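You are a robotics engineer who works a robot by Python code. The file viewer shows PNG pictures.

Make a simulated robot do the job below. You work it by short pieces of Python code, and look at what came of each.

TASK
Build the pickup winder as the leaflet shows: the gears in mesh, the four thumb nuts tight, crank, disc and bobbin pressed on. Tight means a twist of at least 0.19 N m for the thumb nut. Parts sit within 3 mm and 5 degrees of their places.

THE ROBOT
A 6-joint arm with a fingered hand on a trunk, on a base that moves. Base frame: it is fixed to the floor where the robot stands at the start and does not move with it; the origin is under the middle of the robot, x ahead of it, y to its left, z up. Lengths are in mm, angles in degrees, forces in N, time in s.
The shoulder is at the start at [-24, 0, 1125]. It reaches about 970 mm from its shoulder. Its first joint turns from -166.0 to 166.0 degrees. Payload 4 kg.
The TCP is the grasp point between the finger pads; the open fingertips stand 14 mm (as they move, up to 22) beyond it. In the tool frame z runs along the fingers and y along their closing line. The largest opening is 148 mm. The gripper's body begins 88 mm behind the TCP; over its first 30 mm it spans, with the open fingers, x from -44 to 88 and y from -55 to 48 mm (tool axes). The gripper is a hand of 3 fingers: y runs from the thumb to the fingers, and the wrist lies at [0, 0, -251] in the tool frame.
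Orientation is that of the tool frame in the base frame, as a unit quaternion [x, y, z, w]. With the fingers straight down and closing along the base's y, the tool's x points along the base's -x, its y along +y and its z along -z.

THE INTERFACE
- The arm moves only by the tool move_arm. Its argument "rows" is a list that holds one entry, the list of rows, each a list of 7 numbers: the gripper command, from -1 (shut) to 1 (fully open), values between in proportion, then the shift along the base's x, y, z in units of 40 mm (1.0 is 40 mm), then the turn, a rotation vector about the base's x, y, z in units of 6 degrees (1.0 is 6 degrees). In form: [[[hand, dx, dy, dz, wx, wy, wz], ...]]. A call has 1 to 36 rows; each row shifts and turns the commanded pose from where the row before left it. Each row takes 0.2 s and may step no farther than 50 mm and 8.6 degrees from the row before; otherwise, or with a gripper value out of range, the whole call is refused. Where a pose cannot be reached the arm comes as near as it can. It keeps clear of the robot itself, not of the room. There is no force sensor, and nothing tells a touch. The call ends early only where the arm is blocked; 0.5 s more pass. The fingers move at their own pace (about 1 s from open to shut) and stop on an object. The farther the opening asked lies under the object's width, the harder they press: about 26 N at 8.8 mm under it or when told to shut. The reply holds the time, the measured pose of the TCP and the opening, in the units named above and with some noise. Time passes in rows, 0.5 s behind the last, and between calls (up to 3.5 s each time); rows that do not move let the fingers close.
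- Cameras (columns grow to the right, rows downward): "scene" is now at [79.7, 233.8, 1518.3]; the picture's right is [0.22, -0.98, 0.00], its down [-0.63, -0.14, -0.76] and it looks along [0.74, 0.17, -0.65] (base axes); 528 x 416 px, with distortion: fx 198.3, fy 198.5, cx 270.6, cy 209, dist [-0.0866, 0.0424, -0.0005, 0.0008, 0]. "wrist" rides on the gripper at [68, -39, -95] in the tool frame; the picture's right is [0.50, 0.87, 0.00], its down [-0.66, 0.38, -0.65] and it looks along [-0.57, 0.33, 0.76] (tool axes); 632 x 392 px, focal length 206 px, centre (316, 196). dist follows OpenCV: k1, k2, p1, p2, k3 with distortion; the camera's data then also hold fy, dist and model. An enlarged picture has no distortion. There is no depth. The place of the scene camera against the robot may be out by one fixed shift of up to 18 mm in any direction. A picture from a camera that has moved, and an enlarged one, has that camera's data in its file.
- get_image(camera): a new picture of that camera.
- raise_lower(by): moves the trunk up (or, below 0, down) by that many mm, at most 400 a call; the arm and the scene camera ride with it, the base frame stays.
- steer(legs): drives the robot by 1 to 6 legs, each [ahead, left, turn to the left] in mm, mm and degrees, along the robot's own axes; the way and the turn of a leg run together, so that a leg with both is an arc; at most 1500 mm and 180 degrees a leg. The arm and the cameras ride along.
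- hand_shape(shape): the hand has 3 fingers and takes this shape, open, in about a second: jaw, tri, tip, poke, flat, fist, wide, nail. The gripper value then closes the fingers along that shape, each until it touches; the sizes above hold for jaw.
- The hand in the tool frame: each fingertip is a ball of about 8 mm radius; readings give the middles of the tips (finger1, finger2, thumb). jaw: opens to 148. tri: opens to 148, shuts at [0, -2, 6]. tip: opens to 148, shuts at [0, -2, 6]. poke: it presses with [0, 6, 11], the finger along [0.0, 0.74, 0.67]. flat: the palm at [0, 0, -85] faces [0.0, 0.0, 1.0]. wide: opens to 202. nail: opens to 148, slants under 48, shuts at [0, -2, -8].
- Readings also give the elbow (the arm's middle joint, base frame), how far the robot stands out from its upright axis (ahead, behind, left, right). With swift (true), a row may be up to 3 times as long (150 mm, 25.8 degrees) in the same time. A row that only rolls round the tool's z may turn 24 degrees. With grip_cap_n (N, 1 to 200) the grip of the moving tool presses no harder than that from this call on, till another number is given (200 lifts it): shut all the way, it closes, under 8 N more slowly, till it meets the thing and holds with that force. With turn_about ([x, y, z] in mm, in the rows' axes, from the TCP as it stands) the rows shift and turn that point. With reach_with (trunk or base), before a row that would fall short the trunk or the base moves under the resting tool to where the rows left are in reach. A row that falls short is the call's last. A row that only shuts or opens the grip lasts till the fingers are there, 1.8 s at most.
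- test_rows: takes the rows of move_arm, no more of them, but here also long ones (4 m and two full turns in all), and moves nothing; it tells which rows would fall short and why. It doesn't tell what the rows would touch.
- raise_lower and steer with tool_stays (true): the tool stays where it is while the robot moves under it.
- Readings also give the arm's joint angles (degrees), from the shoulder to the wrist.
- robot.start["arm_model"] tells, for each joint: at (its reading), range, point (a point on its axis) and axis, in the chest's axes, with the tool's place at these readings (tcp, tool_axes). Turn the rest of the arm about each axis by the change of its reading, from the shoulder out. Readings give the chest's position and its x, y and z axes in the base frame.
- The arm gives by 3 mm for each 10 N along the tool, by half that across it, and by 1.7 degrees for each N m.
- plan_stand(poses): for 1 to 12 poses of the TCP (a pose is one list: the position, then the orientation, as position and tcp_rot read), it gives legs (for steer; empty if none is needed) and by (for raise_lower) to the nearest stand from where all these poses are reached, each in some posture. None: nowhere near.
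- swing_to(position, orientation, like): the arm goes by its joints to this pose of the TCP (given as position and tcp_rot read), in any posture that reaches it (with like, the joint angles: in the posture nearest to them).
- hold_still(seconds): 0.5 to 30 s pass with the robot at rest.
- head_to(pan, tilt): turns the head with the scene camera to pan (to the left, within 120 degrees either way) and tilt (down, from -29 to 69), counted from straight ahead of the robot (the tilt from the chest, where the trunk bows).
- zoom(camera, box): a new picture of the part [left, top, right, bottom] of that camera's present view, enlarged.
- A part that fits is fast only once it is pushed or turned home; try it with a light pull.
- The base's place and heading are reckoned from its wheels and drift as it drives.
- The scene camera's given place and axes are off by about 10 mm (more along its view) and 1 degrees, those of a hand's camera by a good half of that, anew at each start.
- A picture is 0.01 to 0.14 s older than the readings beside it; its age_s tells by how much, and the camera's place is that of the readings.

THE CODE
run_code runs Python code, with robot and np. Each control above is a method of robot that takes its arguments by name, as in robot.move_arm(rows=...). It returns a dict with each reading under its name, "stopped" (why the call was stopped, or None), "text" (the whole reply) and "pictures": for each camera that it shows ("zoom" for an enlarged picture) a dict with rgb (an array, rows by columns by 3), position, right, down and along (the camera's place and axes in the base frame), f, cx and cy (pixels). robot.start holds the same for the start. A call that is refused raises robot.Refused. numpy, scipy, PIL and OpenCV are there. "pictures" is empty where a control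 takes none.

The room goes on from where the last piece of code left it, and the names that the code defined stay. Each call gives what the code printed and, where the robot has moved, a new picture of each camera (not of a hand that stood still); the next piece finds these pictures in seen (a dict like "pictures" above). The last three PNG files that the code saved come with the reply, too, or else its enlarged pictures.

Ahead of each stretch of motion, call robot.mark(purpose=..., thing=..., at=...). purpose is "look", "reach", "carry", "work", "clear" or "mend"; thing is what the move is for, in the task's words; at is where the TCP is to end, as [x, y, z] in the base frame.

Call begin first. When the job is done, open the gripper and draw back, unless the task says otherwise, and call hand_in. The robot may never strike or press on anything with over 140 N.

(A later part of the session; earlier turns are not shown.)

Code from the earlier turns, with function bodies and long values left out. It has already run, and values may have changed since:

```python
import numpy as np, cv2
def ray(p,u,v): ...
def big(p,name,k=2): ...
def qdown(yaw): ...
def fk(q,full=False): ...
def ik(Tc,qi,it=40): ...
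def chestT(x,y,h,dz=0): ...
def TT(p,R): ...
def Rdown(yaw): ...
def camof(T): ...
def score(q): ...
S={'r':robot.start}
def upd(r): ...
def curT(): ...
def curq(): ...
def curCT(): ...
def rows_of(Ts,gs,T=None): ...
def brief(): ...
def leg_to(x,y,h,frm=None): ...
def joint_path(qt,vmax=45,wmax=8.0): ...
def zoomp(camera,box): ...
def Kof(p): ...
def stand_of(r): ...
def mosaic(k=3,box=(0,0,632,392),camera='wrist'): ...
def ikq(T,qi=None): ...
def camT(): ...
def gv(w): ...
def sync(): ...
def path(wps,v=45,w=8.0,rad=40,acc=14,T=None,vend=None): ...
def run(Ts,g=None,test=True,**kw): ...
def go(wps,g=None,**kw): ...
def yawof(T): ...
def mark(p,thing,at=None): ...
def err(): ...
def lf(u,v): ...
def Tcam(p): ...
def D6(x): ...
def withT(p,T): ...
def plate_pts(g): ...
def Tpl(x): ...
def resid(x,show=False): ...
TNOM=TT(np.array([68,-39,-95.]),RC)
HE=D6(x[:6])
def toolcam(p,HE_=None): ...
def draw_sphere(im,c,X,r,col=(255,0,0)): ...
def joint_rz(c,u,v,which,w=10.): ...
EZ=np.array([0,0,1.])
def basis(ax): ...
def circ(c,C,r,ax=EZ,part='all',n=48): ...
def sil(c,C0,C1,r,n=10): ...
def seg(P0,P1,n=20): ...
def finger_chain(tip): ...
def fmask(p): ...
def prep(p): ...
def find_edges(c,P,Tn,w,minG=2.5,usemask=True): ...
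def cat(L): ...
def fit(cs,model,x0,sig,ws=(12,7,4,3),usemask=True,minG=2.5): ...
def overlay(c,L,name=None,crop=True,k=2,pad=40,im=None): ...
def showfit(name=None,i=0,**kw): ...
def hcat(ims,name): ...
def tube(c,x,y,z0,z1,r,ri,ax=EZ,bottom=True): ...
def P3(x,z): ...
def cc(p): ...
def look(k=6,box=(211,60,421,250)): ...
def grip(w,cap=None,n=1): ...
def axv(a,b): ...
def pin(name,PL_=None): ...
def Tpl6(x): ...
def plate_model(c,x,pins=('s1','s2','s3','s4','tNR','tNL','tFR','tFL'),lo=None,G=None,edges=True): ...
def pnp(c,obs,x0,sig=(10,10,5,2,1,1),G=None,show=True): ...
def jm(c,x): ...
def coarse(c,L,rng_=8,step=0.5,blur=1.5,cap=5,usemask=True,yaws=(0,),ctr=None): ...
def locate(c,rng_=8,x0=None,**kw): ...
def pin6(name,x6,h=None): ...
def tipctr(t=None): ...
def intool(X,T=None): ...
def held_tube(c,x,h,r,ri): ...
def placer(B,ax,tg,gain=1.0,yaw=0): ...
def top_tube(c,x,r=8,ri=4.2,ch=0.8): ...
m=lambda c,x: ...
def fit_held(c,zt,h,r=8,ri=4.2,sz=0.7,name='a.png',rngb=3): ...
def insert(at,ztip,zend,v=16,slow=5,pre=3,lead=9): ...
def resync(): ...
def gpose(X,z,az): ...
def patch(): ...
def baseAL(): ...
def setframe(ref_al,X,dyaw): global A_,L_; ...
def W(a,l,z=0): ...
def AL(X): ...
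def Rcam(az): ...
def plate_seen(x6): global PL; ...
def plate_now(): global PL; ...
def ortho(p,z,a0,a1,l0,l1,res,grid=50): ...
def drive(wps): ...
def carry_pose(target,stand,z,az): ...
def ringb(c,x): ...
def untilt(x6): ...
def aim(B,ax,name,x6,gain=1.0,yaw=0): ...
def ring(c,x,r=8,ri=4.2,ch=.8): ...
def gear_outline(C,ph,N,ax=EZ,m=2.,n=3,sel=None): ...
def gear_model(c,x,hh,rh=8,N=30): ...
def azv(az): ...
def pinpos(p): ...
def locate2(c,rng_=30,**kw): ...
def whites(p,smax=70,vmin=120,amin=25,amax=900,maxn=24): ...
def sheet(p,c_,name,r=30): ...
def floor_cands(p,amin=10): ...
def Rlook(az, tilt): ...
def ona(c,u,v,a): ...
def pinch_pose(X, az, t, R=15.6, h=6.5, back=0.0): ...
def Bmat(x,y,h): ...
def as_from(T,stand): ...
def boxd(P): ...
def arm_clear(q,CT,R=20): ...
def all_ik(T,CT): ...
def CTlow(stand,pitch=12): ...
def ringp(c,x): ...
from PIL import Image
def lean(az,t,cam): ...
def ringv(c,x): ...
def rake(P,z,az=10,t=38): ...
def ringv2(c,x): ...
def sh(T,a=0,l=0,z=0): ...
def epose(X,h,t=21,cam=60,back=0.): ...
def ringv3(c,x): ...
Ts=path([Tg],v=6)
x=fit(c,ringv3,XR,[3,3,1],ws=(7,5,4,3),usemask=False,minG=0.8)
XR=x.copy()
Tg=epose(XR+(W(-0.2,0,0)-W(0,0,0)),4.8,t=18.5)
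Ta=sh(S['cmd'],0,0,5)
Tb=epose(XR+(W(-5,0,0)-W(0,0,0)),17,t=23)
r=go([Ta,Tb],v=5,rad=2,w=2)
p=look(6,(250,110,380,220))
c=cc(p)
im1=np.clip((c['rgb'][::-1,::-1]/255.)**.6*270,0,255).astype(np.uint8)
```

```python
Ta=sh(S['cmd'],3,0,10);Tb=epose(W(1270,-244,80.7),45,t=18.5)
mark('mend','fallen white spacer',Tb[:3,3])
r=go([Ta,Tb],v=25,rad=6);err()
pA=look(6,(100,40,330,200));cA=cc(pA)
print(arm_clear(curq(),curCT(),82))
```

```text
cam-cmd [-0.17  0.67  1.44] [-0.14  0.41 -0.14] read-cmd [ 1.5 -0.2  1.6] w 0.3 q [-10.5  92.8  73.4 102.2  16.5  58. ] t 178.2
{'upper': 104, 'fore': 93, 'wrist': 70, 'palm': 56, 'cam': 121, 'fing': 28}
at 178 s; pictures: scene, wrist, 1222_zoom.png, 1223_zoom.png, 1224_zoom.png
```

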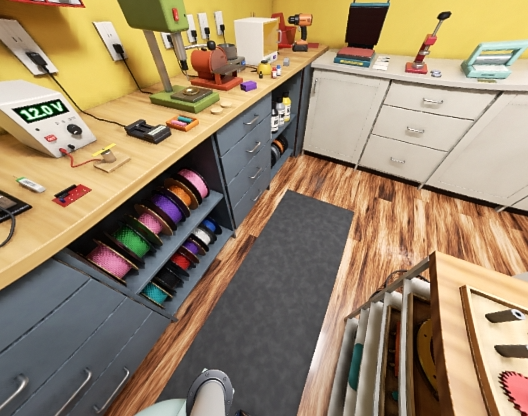

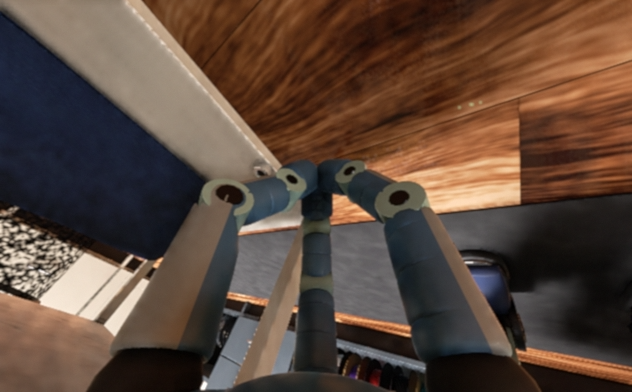

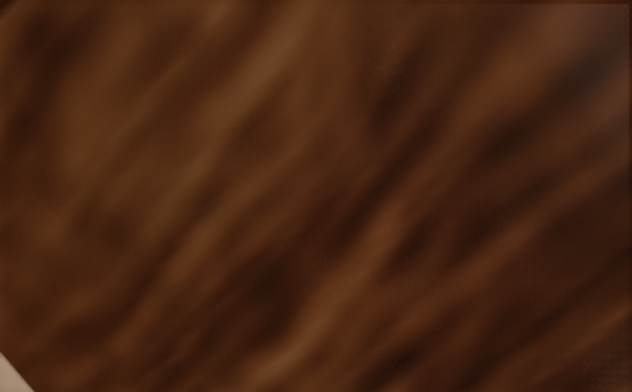

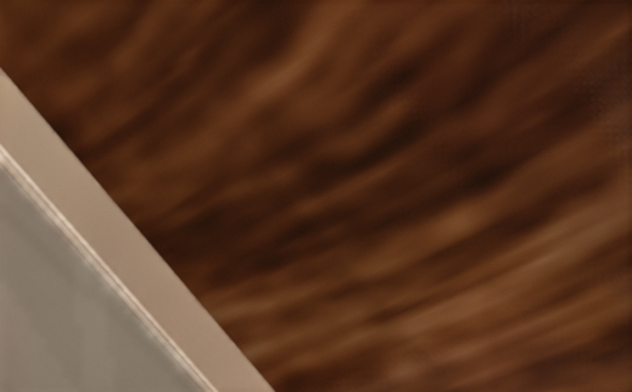

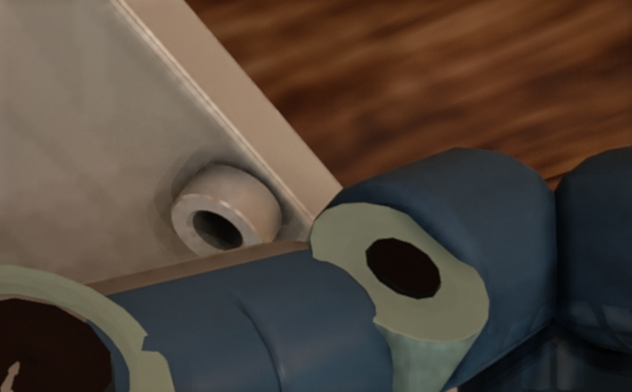

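```python
r=upd(robot.hand_shape(shape='nail'));S['g']=1.0;print(r['text'])
r=grip(27,7)
p=look(4,(170,100,470,300));c=cc(p)
Image.fromarray(np.clip((c['rgb'][::-1,::-1]/255.)**.6*270,0,255).astype(np.uint8)).save('a.png')
print(r['text'])
```

```text
time_s: 179.1
position: [1231.6, 341.2, 132.9]
tcp_rot: [0.864, 0.476, -0.164, -0.003]
width: 138.9
shape: nail
fingertips: [[64.8, 36.2, 9.0], [-64.6, 36.9, 8.8], [0.1, -77.0, 8.3]]
joint angles: [-10.5, 92.8, 0.0, 73.4, 102.1, 16.4, 58.1]
elbow: [1338.5, 361.1, 715.9]
trunk travel left (down, up): [-10.0, 307.0]
robot x, y, heading: [1546.5, 97.3, 117.4]
stands out: [458.0, 309.0, 410.0, 260.0]
chest position: [1570.2, 63.4, 865.7]
chest axes: [[-0.4511, 0.8587, -0.2433], [-0.8853, -0.4651, 0.0], [-0.1131, 0.2153, 0.97]]
head pan, tilt: [118.0, 50.1]
w 28.1 [[18.2, 11.0, -8.7], [-18.8, 11.9, -8.8], [0.0, -21.1, -8.8]] t 181.7
time_s: 181.7
position: [1231.6, 341.2, 132.9]
tcp_rot: [0.864, 0.476, -0.164, -0.003]
width: 28.1
shape: nail
fingertips: [[18.2, 11.0, -8.7], [-18.8, 11.9, -8.8], [0.0, -21.1, -8.8]]
joint angles: [-10.5, 92.8, 0.0, 73.4, 102.1, 16.4, 58.1]
elbow: [1338.5, 361.1, 715.9]
joints allow a turn about the tool's z of: [110.0, -230.0]
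trunk travel left (down, up): [-10.0, 307.0]
robot x, y, heading: [1546.5, 97.3, 117.4]
stands out: [458.0, 309.0, 410.0, 260.0]
chest position: [1570.2, 63.4, 865.7]
chest axes: [[-0.4511, 0.8587, -0.2433], [-0.8853, -0.4651, 0.0], [-0.1131, 0.2153, 0.97]]
head pan, tilt: [118.0, 50.1]
at 182 s; pictures: scene, wrist, a.png
```

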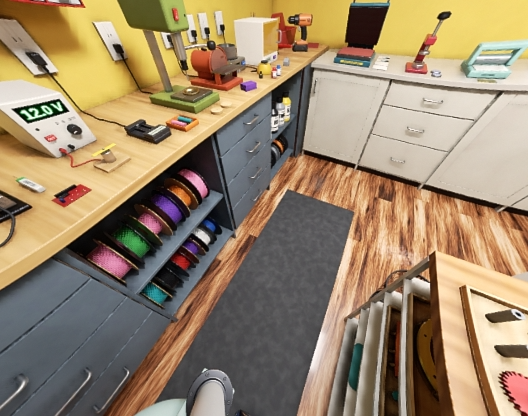

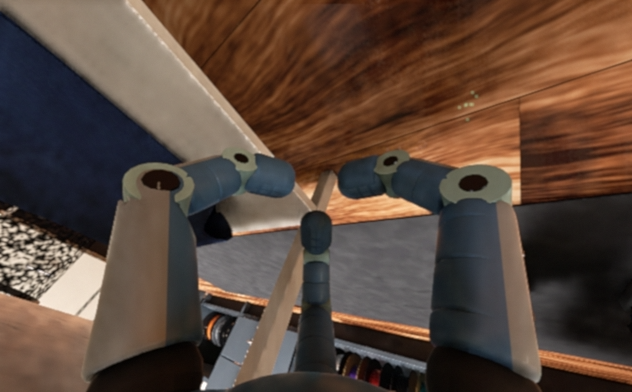

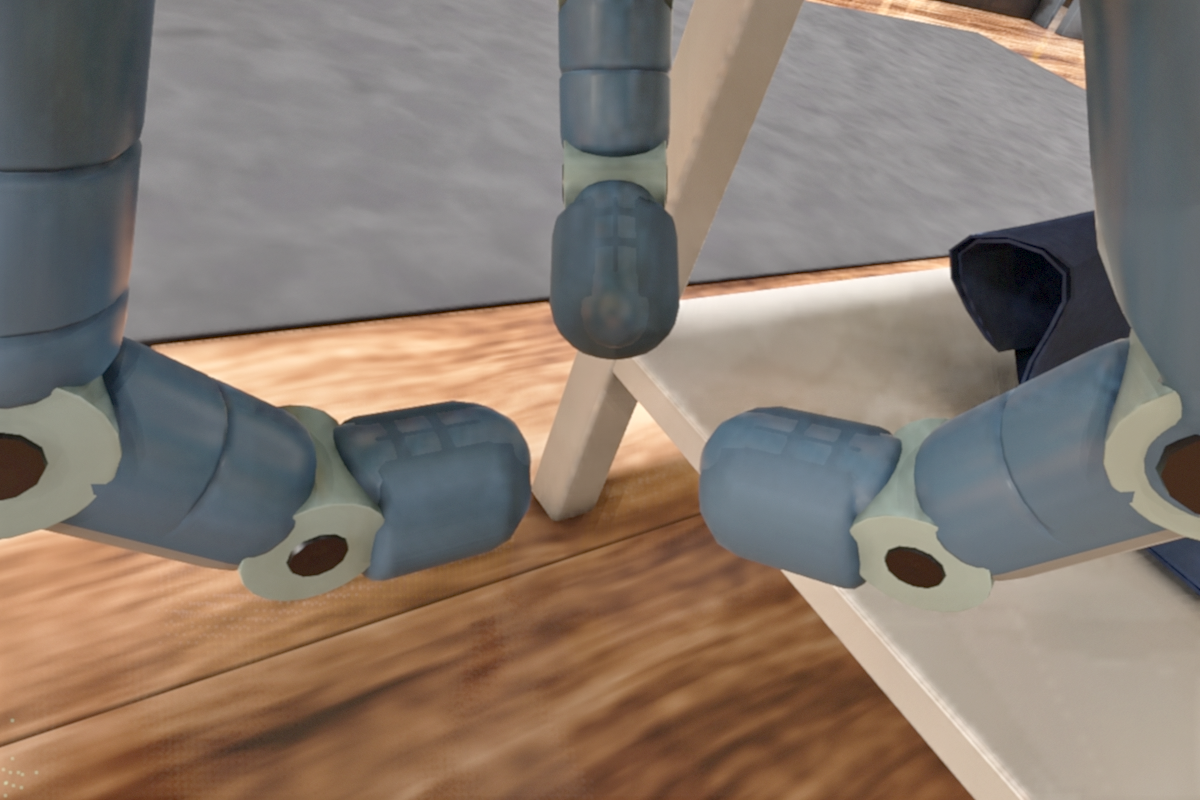

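```python
def capfit(c,u,v,an,side,hw=9.5):
    o,d=ray(c,u,v);Ti=np.linalg.inv(S['cmd']);o=(Ti@np.r_[o,1])[:3];d=Ti[:3,:3]@d
    e=np.array([np.cos(np.radians(an)),np.sin(np.radians(an)),0]);n=np.array([e[1],-e[0],0])*side
    t=(hw-o@n)/(d@n);P=o+d*t;return round(P@e,1),round(P[2],1)
print('DIP',capfit(c,881,244,30,1),capfit(c,285,233,270,-1))
print('PIP',capfit(c,(473-170)*4,(183-100)*4,30,1),capfit(c,(160-170)*4,(180-100)*4,270,-1))
X0=W(1189,-249,80.7);s,d,_=coarse(cA,ringv3(cA,X0),8,.3,usemask=False,blur=1)
x=fit(cA,ringv3,X0+d,[3,3,.3],ws=(5,4,3),usemask=False,minG=0.8);print(AL(x),S['q'],S['sd']);XR=x.copy()
im=overlay(cA,ringv3(cA,x),None,k=3,pad=60)[::-1,::-1];Image.fromarray(im).save('a.png')
o=ortho(cA,x[2],1170,1225,-280,-215,0.1,5);Image.fromarray(o).save('o.png')
```

```text
DIP (np.float64(42.5), np.float64(-18.8)) (np.float64(43.0), np.float64(-17.1))
PIP (np.float64(60.4), np.float64(-46.1)) (np.float64(60.3), np.float64(-45.1))
[1188.604 -248.116   80.563] n=78 in=0.86 med=0.35 [0.215 0.266 0.261]
at 182 s; pictures: a.png, o.png
```

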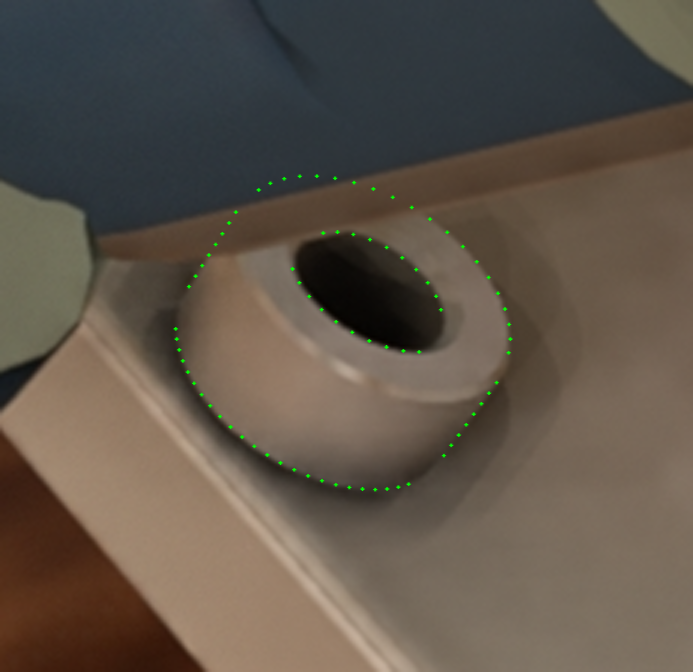

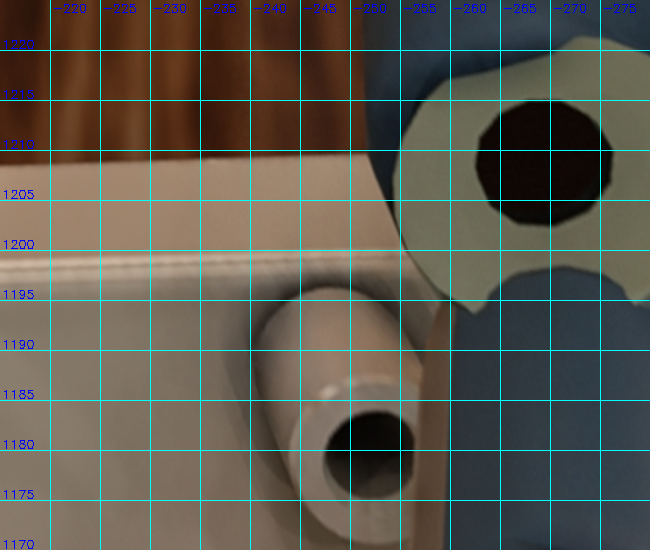

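```python
def nail_clear(T,R=22):
    out=[]
    for an in (30,150,270):
        e=np.array([np.cos(np.radians(an)),np.sin(np.radians(an)),0]);ch=[e*(R+21)+[0,0,-18],e*(60+(R-21.5)*.4)+[0,0,-45.6],e*30+[0,0,-98]]
        f=lambda v:T[:3,:3]@v+T[:3,3]
        out.append(round(min(float(boxd(np.linspace(f(a),f(b),6)).min()-14) for a,b in zip(ch[:-1],ch[1:]))))
    return out
def npose(X,h,t=20,cam=60,back=0.):
    Rm=lean(0,t,cam);return TT(X+EZ*h-Rm[:,2]*(-8.7+back),Rm)
dW=lambda a=0,l=0,z=0: W(a,l,z)-W(0,0,0)
XR[2]=80.6
for t in (18.5,20,21):
  for da in (1,6):
    Tq=npose(XR+dW(da),5.5,t);a_=arm_clear(ikq(Tq)[0],curCT(),15);print(t,da,a_['wrist'],a_['palm'],nail_clear(Tq))
Th=npose(XR+dW(1),5.5,21,back=17);Tm=sh(Th,35,8,12)
Ts=path([Tm,Th],v=25,rad=20)
print([(arm_clear(ikq(Tq)[0],curCT(),15)['wrist'],nail_clear(Tq)[1]) for Tq in Ts])
```

```text
18.5 1 -4 7 [21, 6, 11]
18.5 6 1 10 [26, 4, 11]
20 1 0 10 [20, 5, 11]
20 6 5 13 [25, 4, 11]
21 1 3 12 [20, 5, 11]
21 6 8 15 [25, 4, 11]
[(61, 40), (45, 25), (27, 11), (10, 6), (3, 4)]
at 182 s; pictures: none, as the robot has not moved
```

```python
mark('mend','fallen white spacer',Th[:3,3])
r=run(Ts,gv(30));err();print(r['fingertips'])
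p=look(6,(240,110,390,230));c=cc(p)
s,d,_=coarse(c,ringv3(c,XR),4,.25,usemask=False,blur=1)
x=fit(c,ringv3,XR+d,[3,3,.6],ws=(5,4,3),usemask=False,minG=0.8);print(AL(x),S['q'],S['sd']);XR=x.copy()
c2=dict(c);c2['rgb']=np.clip((c['rgb']/255.)**.6*270,0,255).astype(np.uint8)
im=overlay(c2,ringv3(c,x),None,k=1,crop=False)[::-1,::-1];Image.fromarray(im).save('a.png')
o=ortho(c2,x[2],1170,1225,-280,-215,0.1,5);Image.fromarray(o).save('o.png')
```

```text
cam-cmd [0.75 0.46 2.43] [0.13 0.13 0.22] read-cmd [0.2 0.6 2. ] w 29.7 q [-18.2 101.4  58.5  89.5  15.7  78.7] t 183.1
[[19.6, 11.9, -8.6], [-20.3, 10.5, -8.0], [0.5, -23.3, -8.2]]
[1188.522 -247.016   80.153] n=80 in=0.84 med=0.27 [0.073 0.176 0.166]
at 183 s; pictures: scene, wrist, a.png, o.png
```

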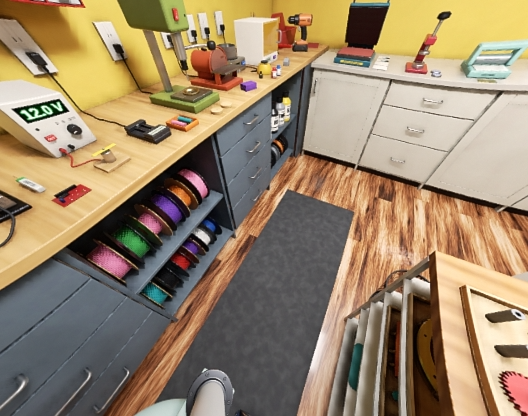

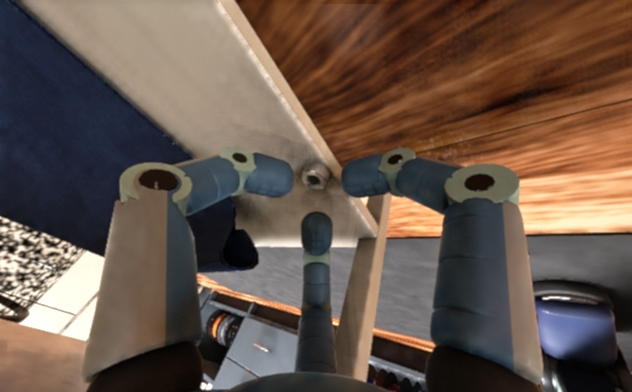

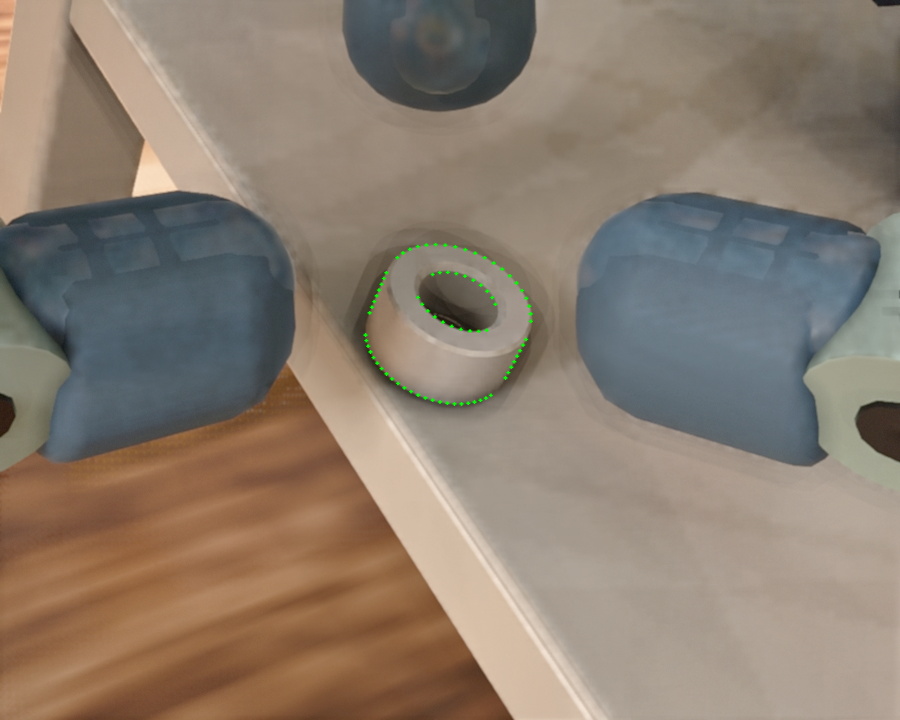

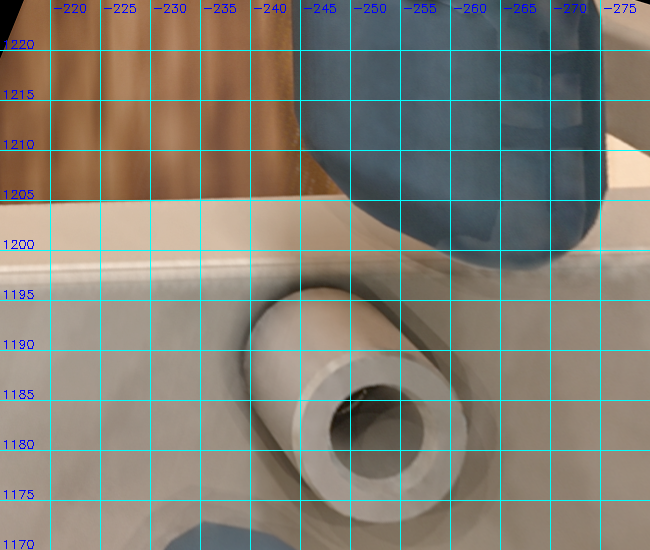

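```python
Tg=npose(XR+dW(2),4.5,20.5)
r=go([Tg],v=5);err();print(r['fingertips'])
def seeR(X,sz=1.5,box=(240,120,390,240)):
    global c
    p=look(6,box);c=cc(p)
    s,d,_=coarse(c,ringv3(c,X),5,.25,usemask=False,blur=1)
    x=fit(c,ringv3,X+d,[3,3,sz],ws=(5,4,3),usemask=False,minG=0.8);print('ring',AL(x),S['q'],S['sd'].round(2),'in tool',intool(x+EZ*4).round(1))
    c2=dict(c);c2['rgb']=np.clip((c['rgb']/255.)**.6*270,0,255).astype(np.uint8)
    im=overlay(c2,ringv3(c,x),None,k=1,crop=False)[::-1,::-1];Image.fromarray(im).save('a.png')
    for t in S['r']['fingertips']: print(AL((S['cmd']@np.r_[t,1])[:3]).round(1))
    return x
x=seeR(XR)
```

```text
cam-cmd [ 0.79 -0.92  1.18] [0.17 0.26 0.1 ] read-cmd [ 0.1 -0.3  1.8] w 29.9 q [-18.7 105.3  51.9  80.2  15.4  88.9] t 184.1
[[19.6, 11.9, -8.6], [-20.3, 10.5, -8.0], [0.5, -23.3, -8.2]]
ring [1188.806 -246.376   80.451] n=79 in=0.85 med=0.40 [0.07 0.19 0.15] in tool [-1.  -1.3 -7.9]
[1212.  -247.5   76.5]
[1178.7 -266.3   88.3]
[1179.8 -226.6   88.1]
at 184 s; pictures: scene, wrist, a.png
```

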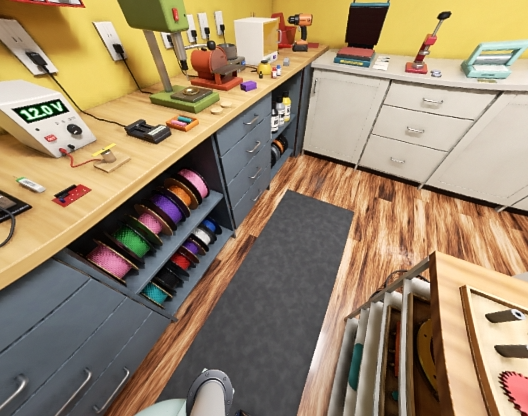

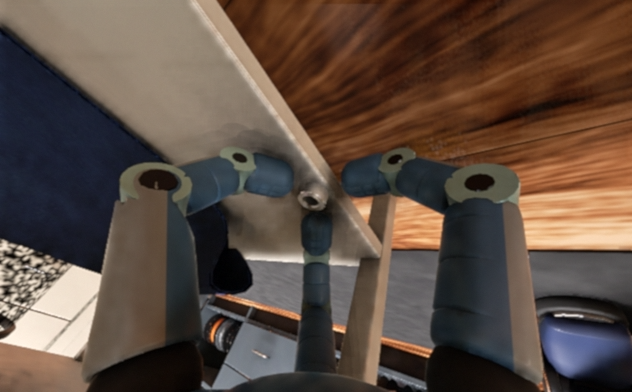

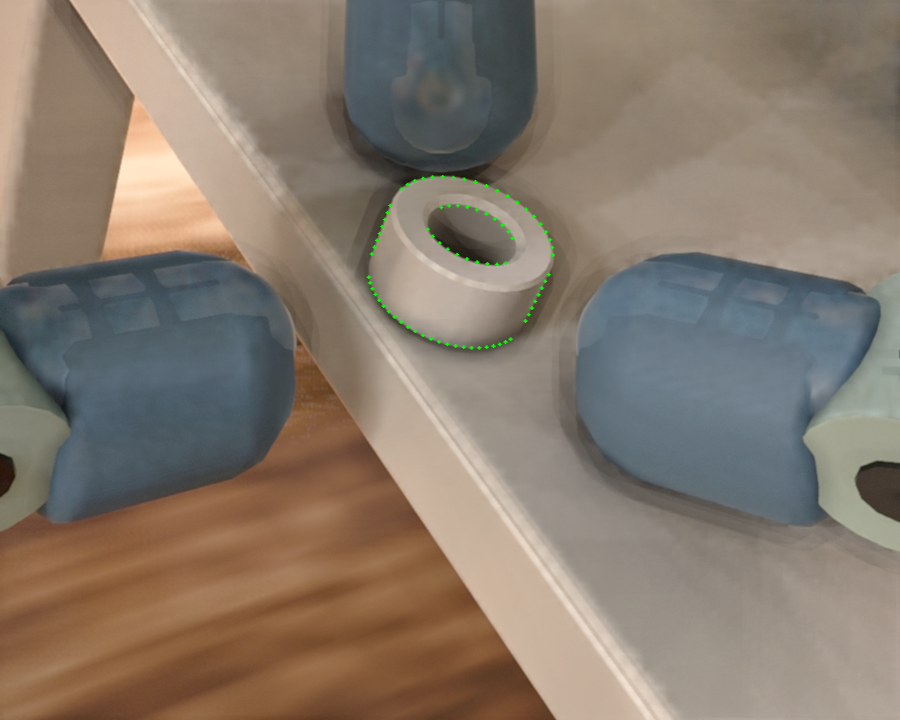

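```python
XR=x.copy()
Tg=npose(XR+dW(2.5),3.4,20)
r=run([Tg,Tg],[gv(30),gv(27)]);print(r['fingertips'])
Tg2=npose(XR+dW(4.0),3.9,19.5)
r=run([Tg2,Tg2],[gv(23),gv(20)]);err();print(r['fingertips'])
x=seeR(XR)
```

```text
[[17.6, 10.7, -8.6], [-16.9, 9.8, -8.7], [0.2, -19.5, -8.5]]
cam-cmd [-0.66 -0.37  1.14] [-0.1   0.44  0.14] read-cmd [0.3 0.3 1.4] w 18.8 q [-18.7 105.2  51.6  77.1  14.9  92. ] t 186.3
[[14.1, 7.3, -8.9], [-13.6, 7.9, -9.5], [0.3, -15.9, -9.1]]
ring [1190.344 -245.95    80.041] n=72 in=0.83 med=0.31 [0.07 0.25 0.21] in tool [-1.7 -1.5 -7.6]
[1207.8 -245.6   79.2]
[1185.7 -260.    87.7]
[1185.7 -232.5   87.3]
at 186 s; pictures: scene, wrist, a.png
```

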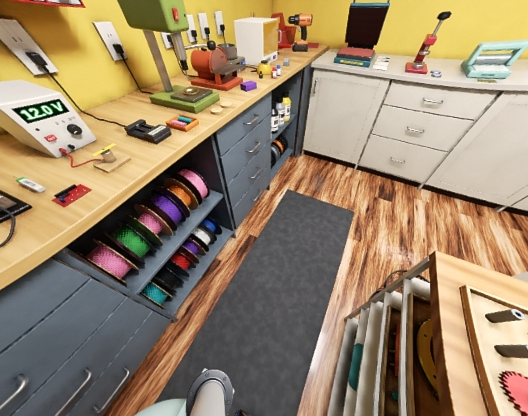

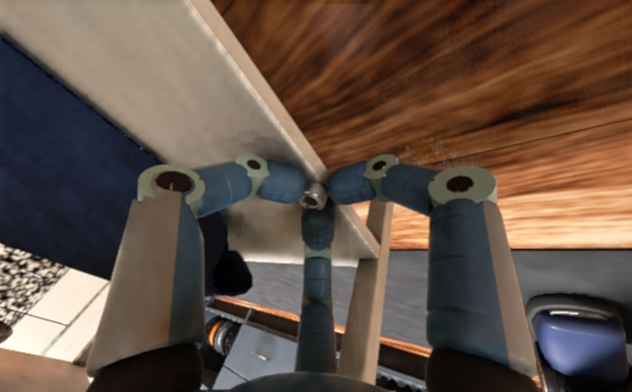

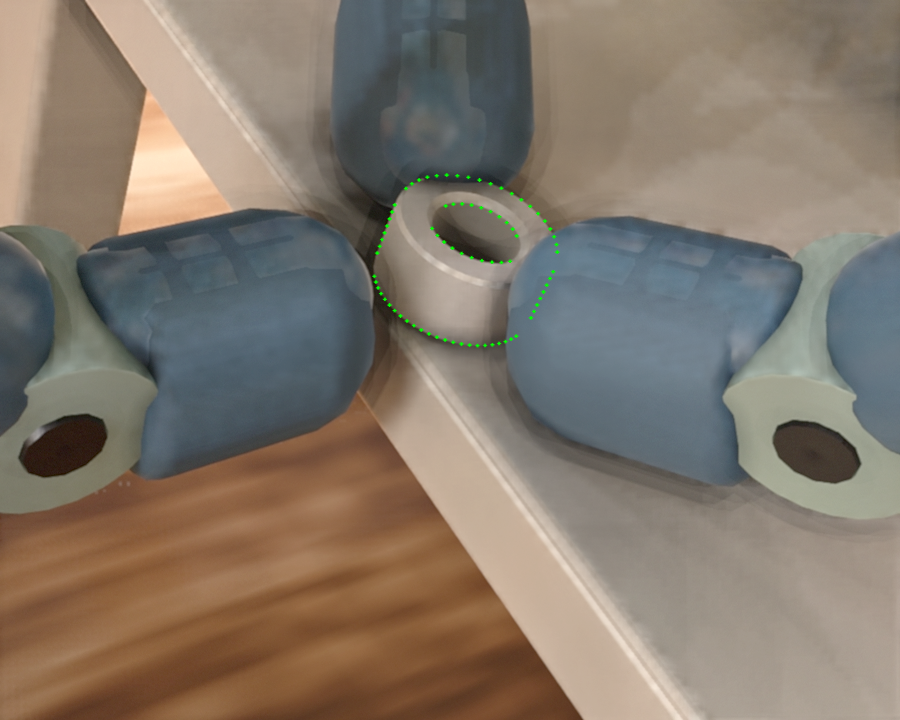

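```python
Xg=W(1195.6,-246.1,80.1)
Tg=npose(Xg,3.5,18.5)
Ts=path([Tg],v=1.5);r=run(Ts);print(len(Ts),r['fingertips'])
x=seeR(W(1193.5,-246,80.1))
```

```text
3 [[15.0, 8.7, -8.4], [-14.6, 8.1, -8.2], [0.3, -15.9, -9.1]]
ring [1191.679 -246.252   78.914] n=76 in=0.82 med=0.27 [0.07 0.25 0.2 ] in tool [-3.1 -1.6 -6.8]
[1211.9 -246.1   77.8]
[1187.3 -260.4   85.9]
[1188.4 -232.2   86.4]
at 187 s; pictures: scene, wrist, a.png
```

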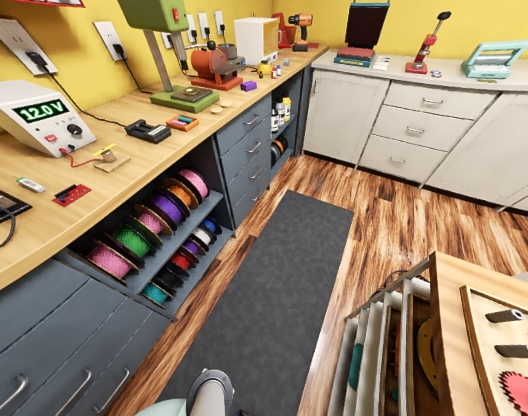

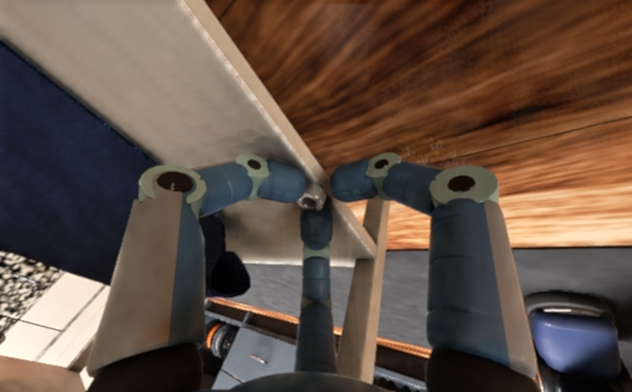

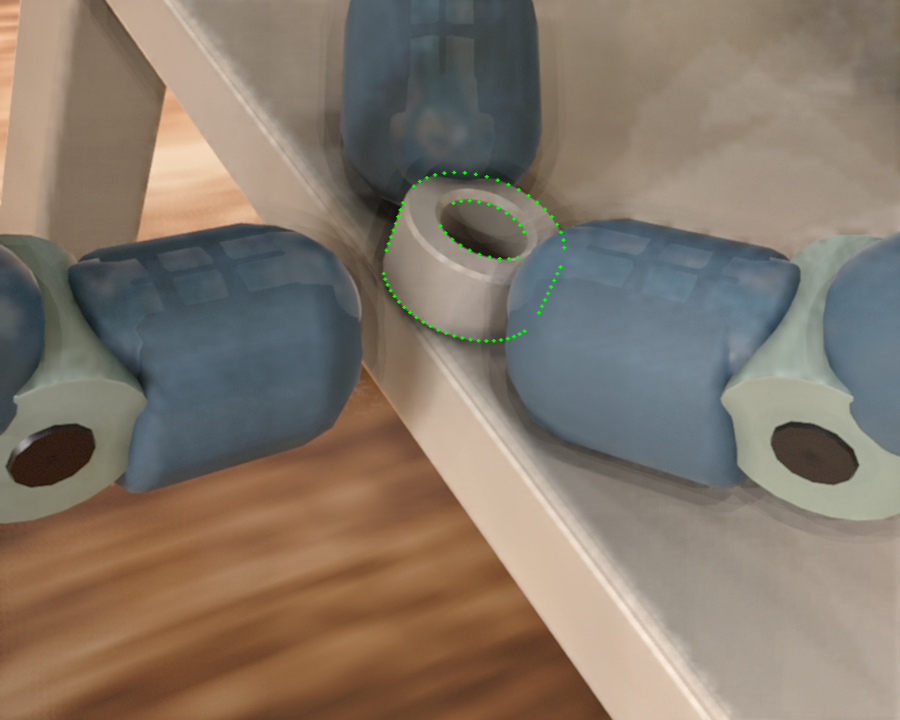

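```python
Tg=npose(W(1196.2,-246.3,80.1),3.9,18.5)
r=run([Tg],gv(16),grip_cap_n=5);print(r['fingertips'])
r=grip(None,5);err()
x=seeR(W(1194.5,-246,79.5))
```

```text
[[11.1, 7.2, -10.1], [-12.0, 8.5, -10.4], [-0.2, -15.8, -8.2]]
w 16.2 [[10.9, 6.4, -9.7], [-12.0, 8.5, -10.4], [-0.2, -15.8, -8.2]] t 188.2
cam-cmd [-1.21 -0.12  0.02] [0.38 0.34 0.17] read-cmd [-1.   0.2  2.1] w 16.2 q [-19.  104.9  52.2  76.3  13.5  92.7] t 188.2
ring [1194.031 -245.97    79.875] n=64 in=0.75 med=0.46 [0.1  0.3  0.24] in tool [-1.6 -1.3 -7.9]
[1208.5 -246.4   80.9]
[1190.9 -259.7   87.6]
[1188.4 -232.7   86.1]
at 188 s; pictures: scene, wrist, a.png
```

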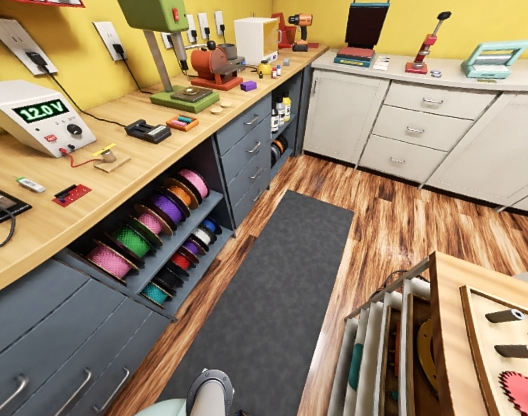

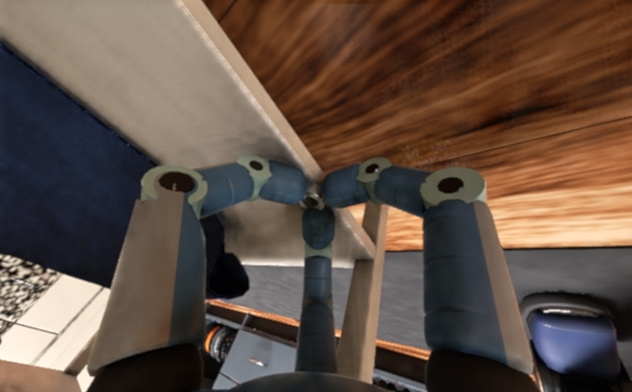

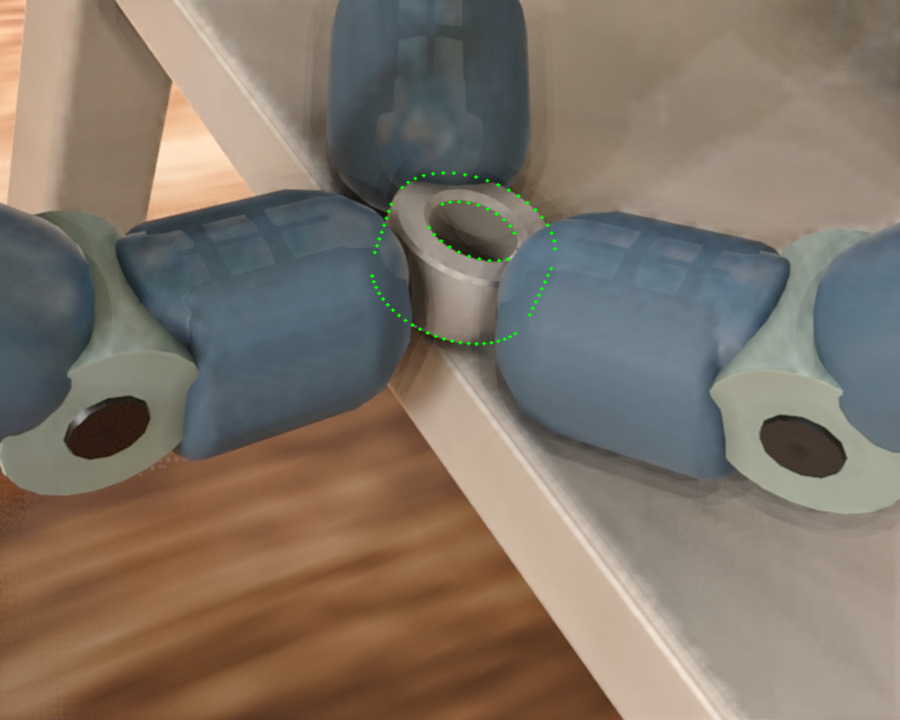

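```python
Ta=sh(S['cmd'],0,0,6);Tb=npose(W(1194,-246.3,80.1),13,21)
r=run([Ta,Tb]);err();print(r['fingertips'])
p=look(6,(240,120,390,240));c=cc(p)
Image.fromarray(np.clip((c['rgb'][::-1,::-1]/255.)**.6*270,0,255).astype(np.uint8)).save('a.png')
```

```text
cam-cmd [-0.03 -0.73  0.11] [0.1  0.22 0.09] read-cmd [0.4 0.3 1.5] w 12.6 q [-18.1 103.6  54.8  84.3  15.9  84.1] t 189.2
[[10.8, 7.4, -9.2], [-12.1, 6.9, -9.2], [-0.2, -13.7, -8.9]]
at 189 s; pictures: scene, wrist, a.png
```

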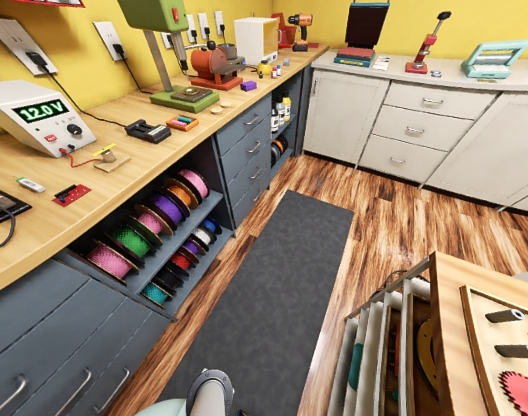

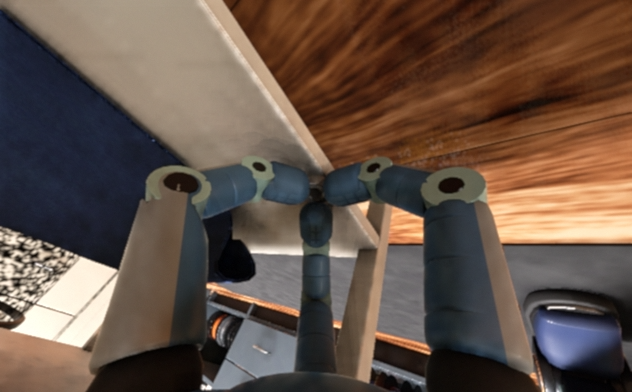

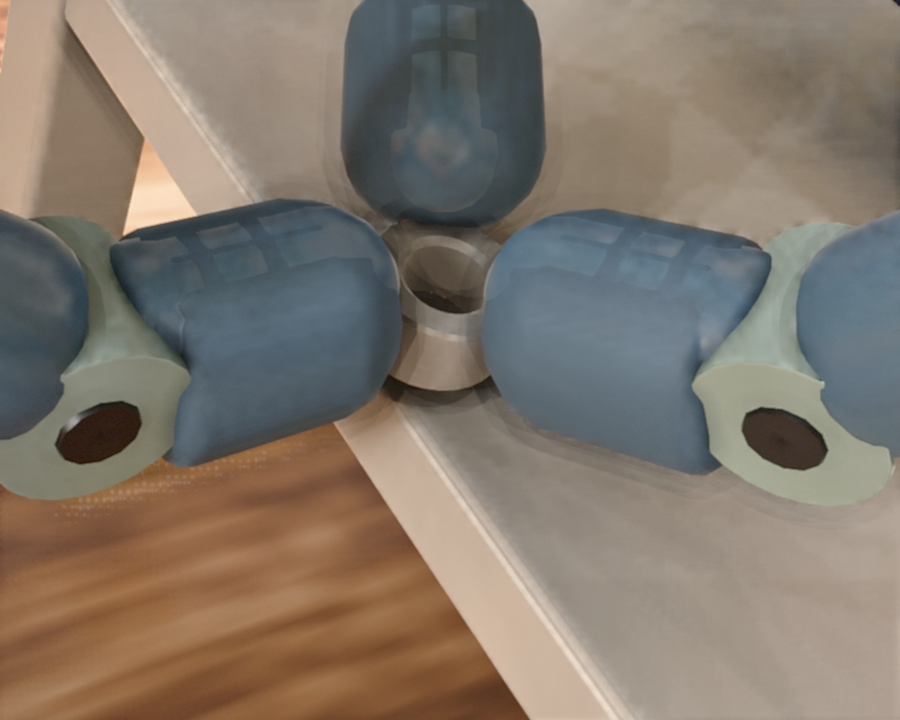

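```python
def toolcam_(p): return withT(p,TNOM@HE)   # camera in the tool frame
def ring_t(c,x,h=8):
    ax=np.array([np.sin(np.radians(x[3])),np.sin(np.radians(x[4])),-1.]);ax/=np.linalg.norm(ax);C1=np.array(x[:3]);C0=C1-ax*h
    return [circ(c,C1,5.0,ax,(-60,60)),circ(c,C1-ax*0.8,4.2,ax,(110,250)),circ(c,C1,5.0,ax,(130,230)),circ(c,C1-ax*0.4,8,ax,(-22,22),16),circ(c,C0+ax*.3,8,ax,(-38,38))]
def ring_in_hand(z0=(-12,-10,-8,-6,-4,-2),name='a.png',box=(270,150,360,230)):
    p=look(6,box);ct=toolcam_(p);best=None
    for z in z0:
        x0=np.r_[tipctr()[0][:2],z,0,0];s,d,_=coarse(ct,ring_t(ct,x0),2,.2,usemask=False,blur=1);x0[:3]+=d
        if best is None or s>best[0]:best=(s,x0)
    x=fit(ct,ring_t,best[1],[2,2,2,6,6],ws=(4,3,3),usemask=False,minG=0.6);print('ring top in tool',x.round(2),S['q'],S['sd'].round(2),'tips',tipctr())
    c2=dict(ct);c2['rgb']=np.clip((ct['rgb']/255.)**.6*270,0,255).astype(np.uint8)
    im=overlay(c2,ring_t(ct,x),None,k=3,pad=50)[::-1,::-1];Image.fromarray(im).save(name);return x,p
xa,pa=ring_in_hand()
r=upd(robot.hold_still(seconds=2));print(r['fingertips'])
xb,pb=ring_in_hand(name='b.png')
```

```text
ring top in tool [-0.03 -0.29 -6.32 -6.54 -6.91] n=101 in=0.79 med=0.53 [0.24 0.15 0.36 0.79 0.92] tips (array([-0.491, -0.131, -9.1  ]), np.float64(13.572139202622985))
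[[10.8, 7.4, -9.2], [-10.1, 7.1, -9.2], [-0.2, -13.7, -8.9]]
ring top in tool [ 0.36 -0.16 -6.38 -6.05 -4.75] n=103 in=0.79 med=0.46 [0.21 0.16 0.34 0.98 0.95] tips (array([ 0.463, -0.628, -9.1  ]), np.float64(13.08842094940995))
at 191 s; pictures: scene, wrist, a.png, b.png
```

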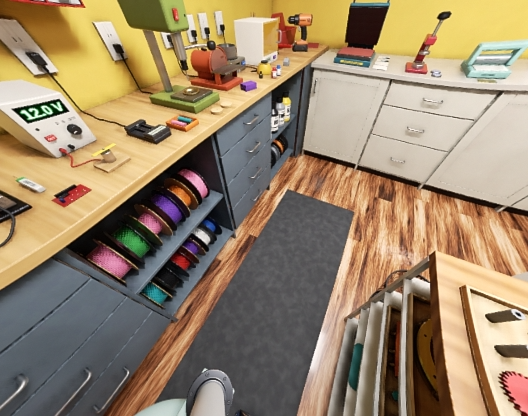

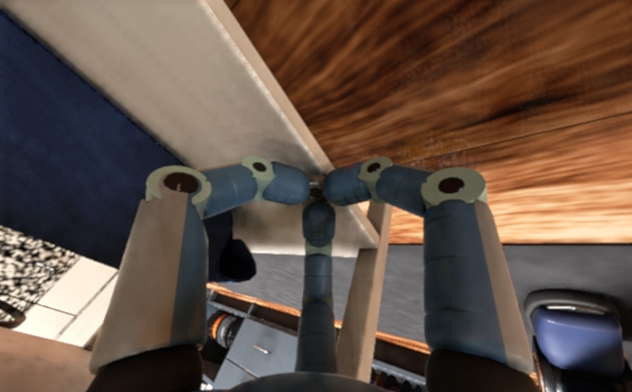

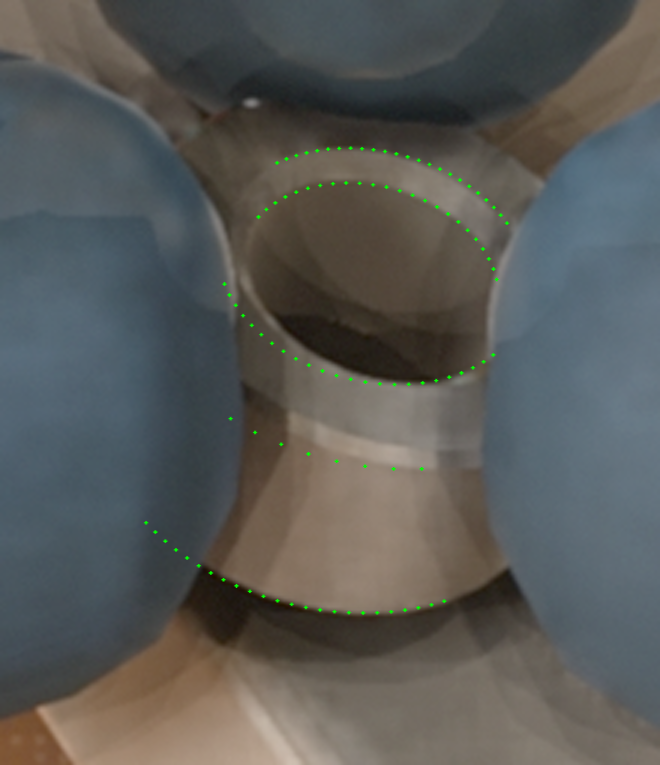

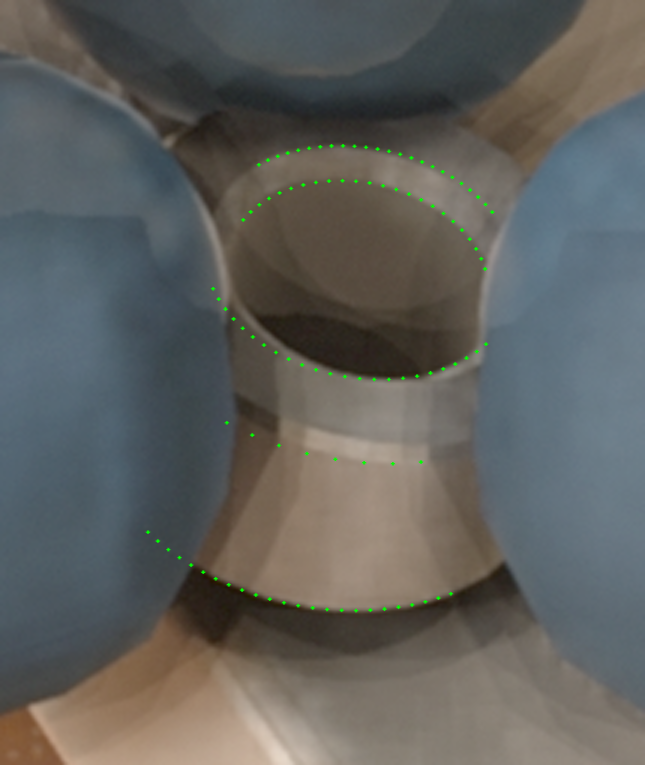

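```python
Tb=npose(W(1194,-245,80.1),22,23)
print(arm_clear(ikq(Tb)[0],curCT(),14),nail_clear(Tb,14))
r=go([Tb],v=5);err();print(r['fingertips'])
xb,pb=ring_in_hand(name='b.png')
```

```text
{'upper': 60, 'fore': 34, 'wrist': 7, 'palm': 7, 'cam': 65, 'fing': 16} [23, 10, 26]
cam-cmd [ 0.56 -1.24  1.25] [0.02 0.06 0.08] read-cmd [ 0.6 -1.2  0.6] w 12.6 q [-17.3 102.1  57.1  88.4  18.   79.2] t 192.0
[[10.8, 7.4, -9.2], [-10.1, 7.1, -9.2], [0.4, -13.3, -8.8]]
ring top in tool [-0.02 -0.18 -6.11 -7.86 -6.29] n=101 in=0.84 med=0.39 [0.17 0.1  0.26 0.49 0.81] tips (array([ 0.459, -0.367, -9.067]), np.float64(12.93288391138643))
at 192 s; pictures: scene, wrist, b.png
```

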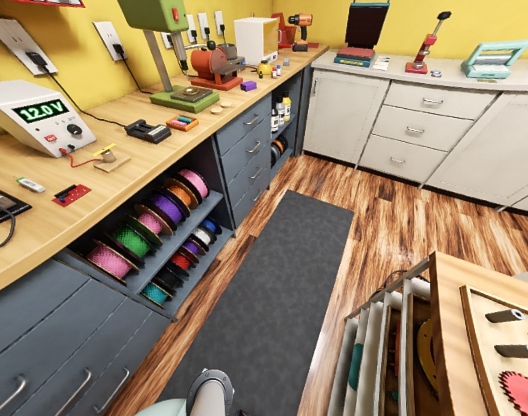

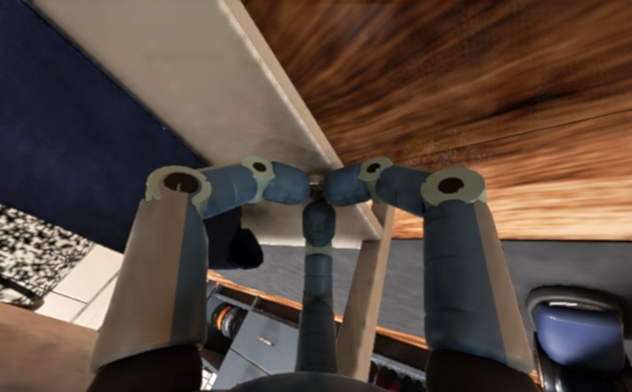

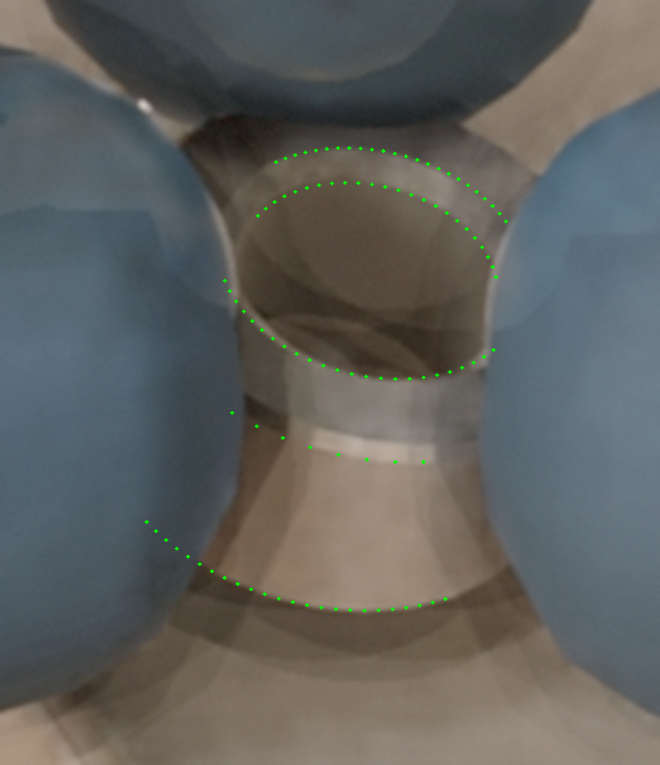

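```python
def chain(Ts,CT=None,q=None):
    CT=curCT() if CT is None else CT;q=curq() if q is None else q;out=[]
    for T_ in Ts:
        q,e=ik(np.linalg.inv(CT)@T_,q);out.append(np.r_[q,e])
    return np.array(out)
W1=npose(W(1235,-240,80.1),45,22);W2=TT(W(1325,-230,260),lean(0,10,90))
Ts=path([W1,W2],v=35,rad=40,w=6);Q=chain(Ts);print(Q.round(0))
print([min(arm_clear(q[:6],curCT(),14).values()) for q in Q])
print(robot.start['chest position'],robot.start['chest axes'])
```

```text
[[-17. 101.  59.  90.  18.  77.   0.]
 [-15.  98.  64.  94.  18.  71.   0.]
 [-13.  94.  70.  97.  18.  64.   0.]
 [-12.  89.  76.  99.  16.  55.   0.]
 [-11.  84.  82. 103.  14.  45.   0.]
 [-11.  80.  88. 107.  12.  34.   0.]
 [-10.  75.  93. 112.  10.  22.   0.]
 [ -9.  72.  97. 118.   9.  13.   0.]
 [ -9.  71.  98. 120.   9.   8.   0.]]
[10, 22, 31, 35, 47, 53, 65, 77, 83]
[-54.6, -0.6, 1129.3] [[0.9912, 0.0, -0.1322], [0.0, 1.0, 0.0], [0.1322, 0.0, 0.9912]]
at 192 s; pictures: none, as the robot has not moved
```

```python
W2=TT(W(1315,-235,190),lean(0,24,60))
Ts=path([W1,W2],v=30,rad=30,w=6);Q=chain(Ts);print(Q[[0,-1]].round(0),min(min(arm_clear(q[:6],curCT(),14).values()) for q in Q[2:]))
mark('carry','white spacer',W2[:3,3])
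r=run(Ts);print(r['fingertips'])
r=upd(robot.raise_lower(by=265));print(r['text']);sync()
xb,pb=ring_in_hand(name='b.png')
```

```text
[[-17. 101.  58.  89.  18.  78.   0.]
 [ -3.  84.  84. 100.  24.  53.   0.]] 31
[[11.1, 5.8, -8.5], [-10.1, 7.1, -9.2], [0.4, -13.3, -8.8]]
time_s: 197.8
position: [1265.1, 369.2, 455.2]
tcp_rot: [0.856, 0.474, -0.208, -0.003]
width: 0.0
shape: nail
fingertips: [[6.9, 4.1, -8.1], [-5.4, 4.4, -8.9], [0.2, -7.5, -8.1]]
joint angles: [-3.3, 91.7, 0.0, 81.9, 95.6, 23.7, 57.2]
elbow: [1372.2, 393.6, 1029.7]
trunk travel left (down, up): [-275.0, 42.0]
robot x, y, heading: [1546.5, 97.2, 117.4]
stands out: [466.0, 277.0, 410.0, 260.0]
chest position: [1576.1, 52.4, 1132.0]
chest axes: [[-0.4612, 0.8779, -0.1289], [-0.8853, -0.4651, -0.0001], [-0.06, 0.1141, 0.9917]]
head pan, tilt: [118.0, 50.1]
ring top in tool [  2.6    1.73 -12.09   1.    -1.31] n=94 in=0.72 med=0.36 [0.39 0.24 0.54 1.14 1.31] tips (array([ 0.646, -0.023, -8.367]), np.float64(7.4907079015703175))
at 198 s; pictures: scene, wrist, b.png
```

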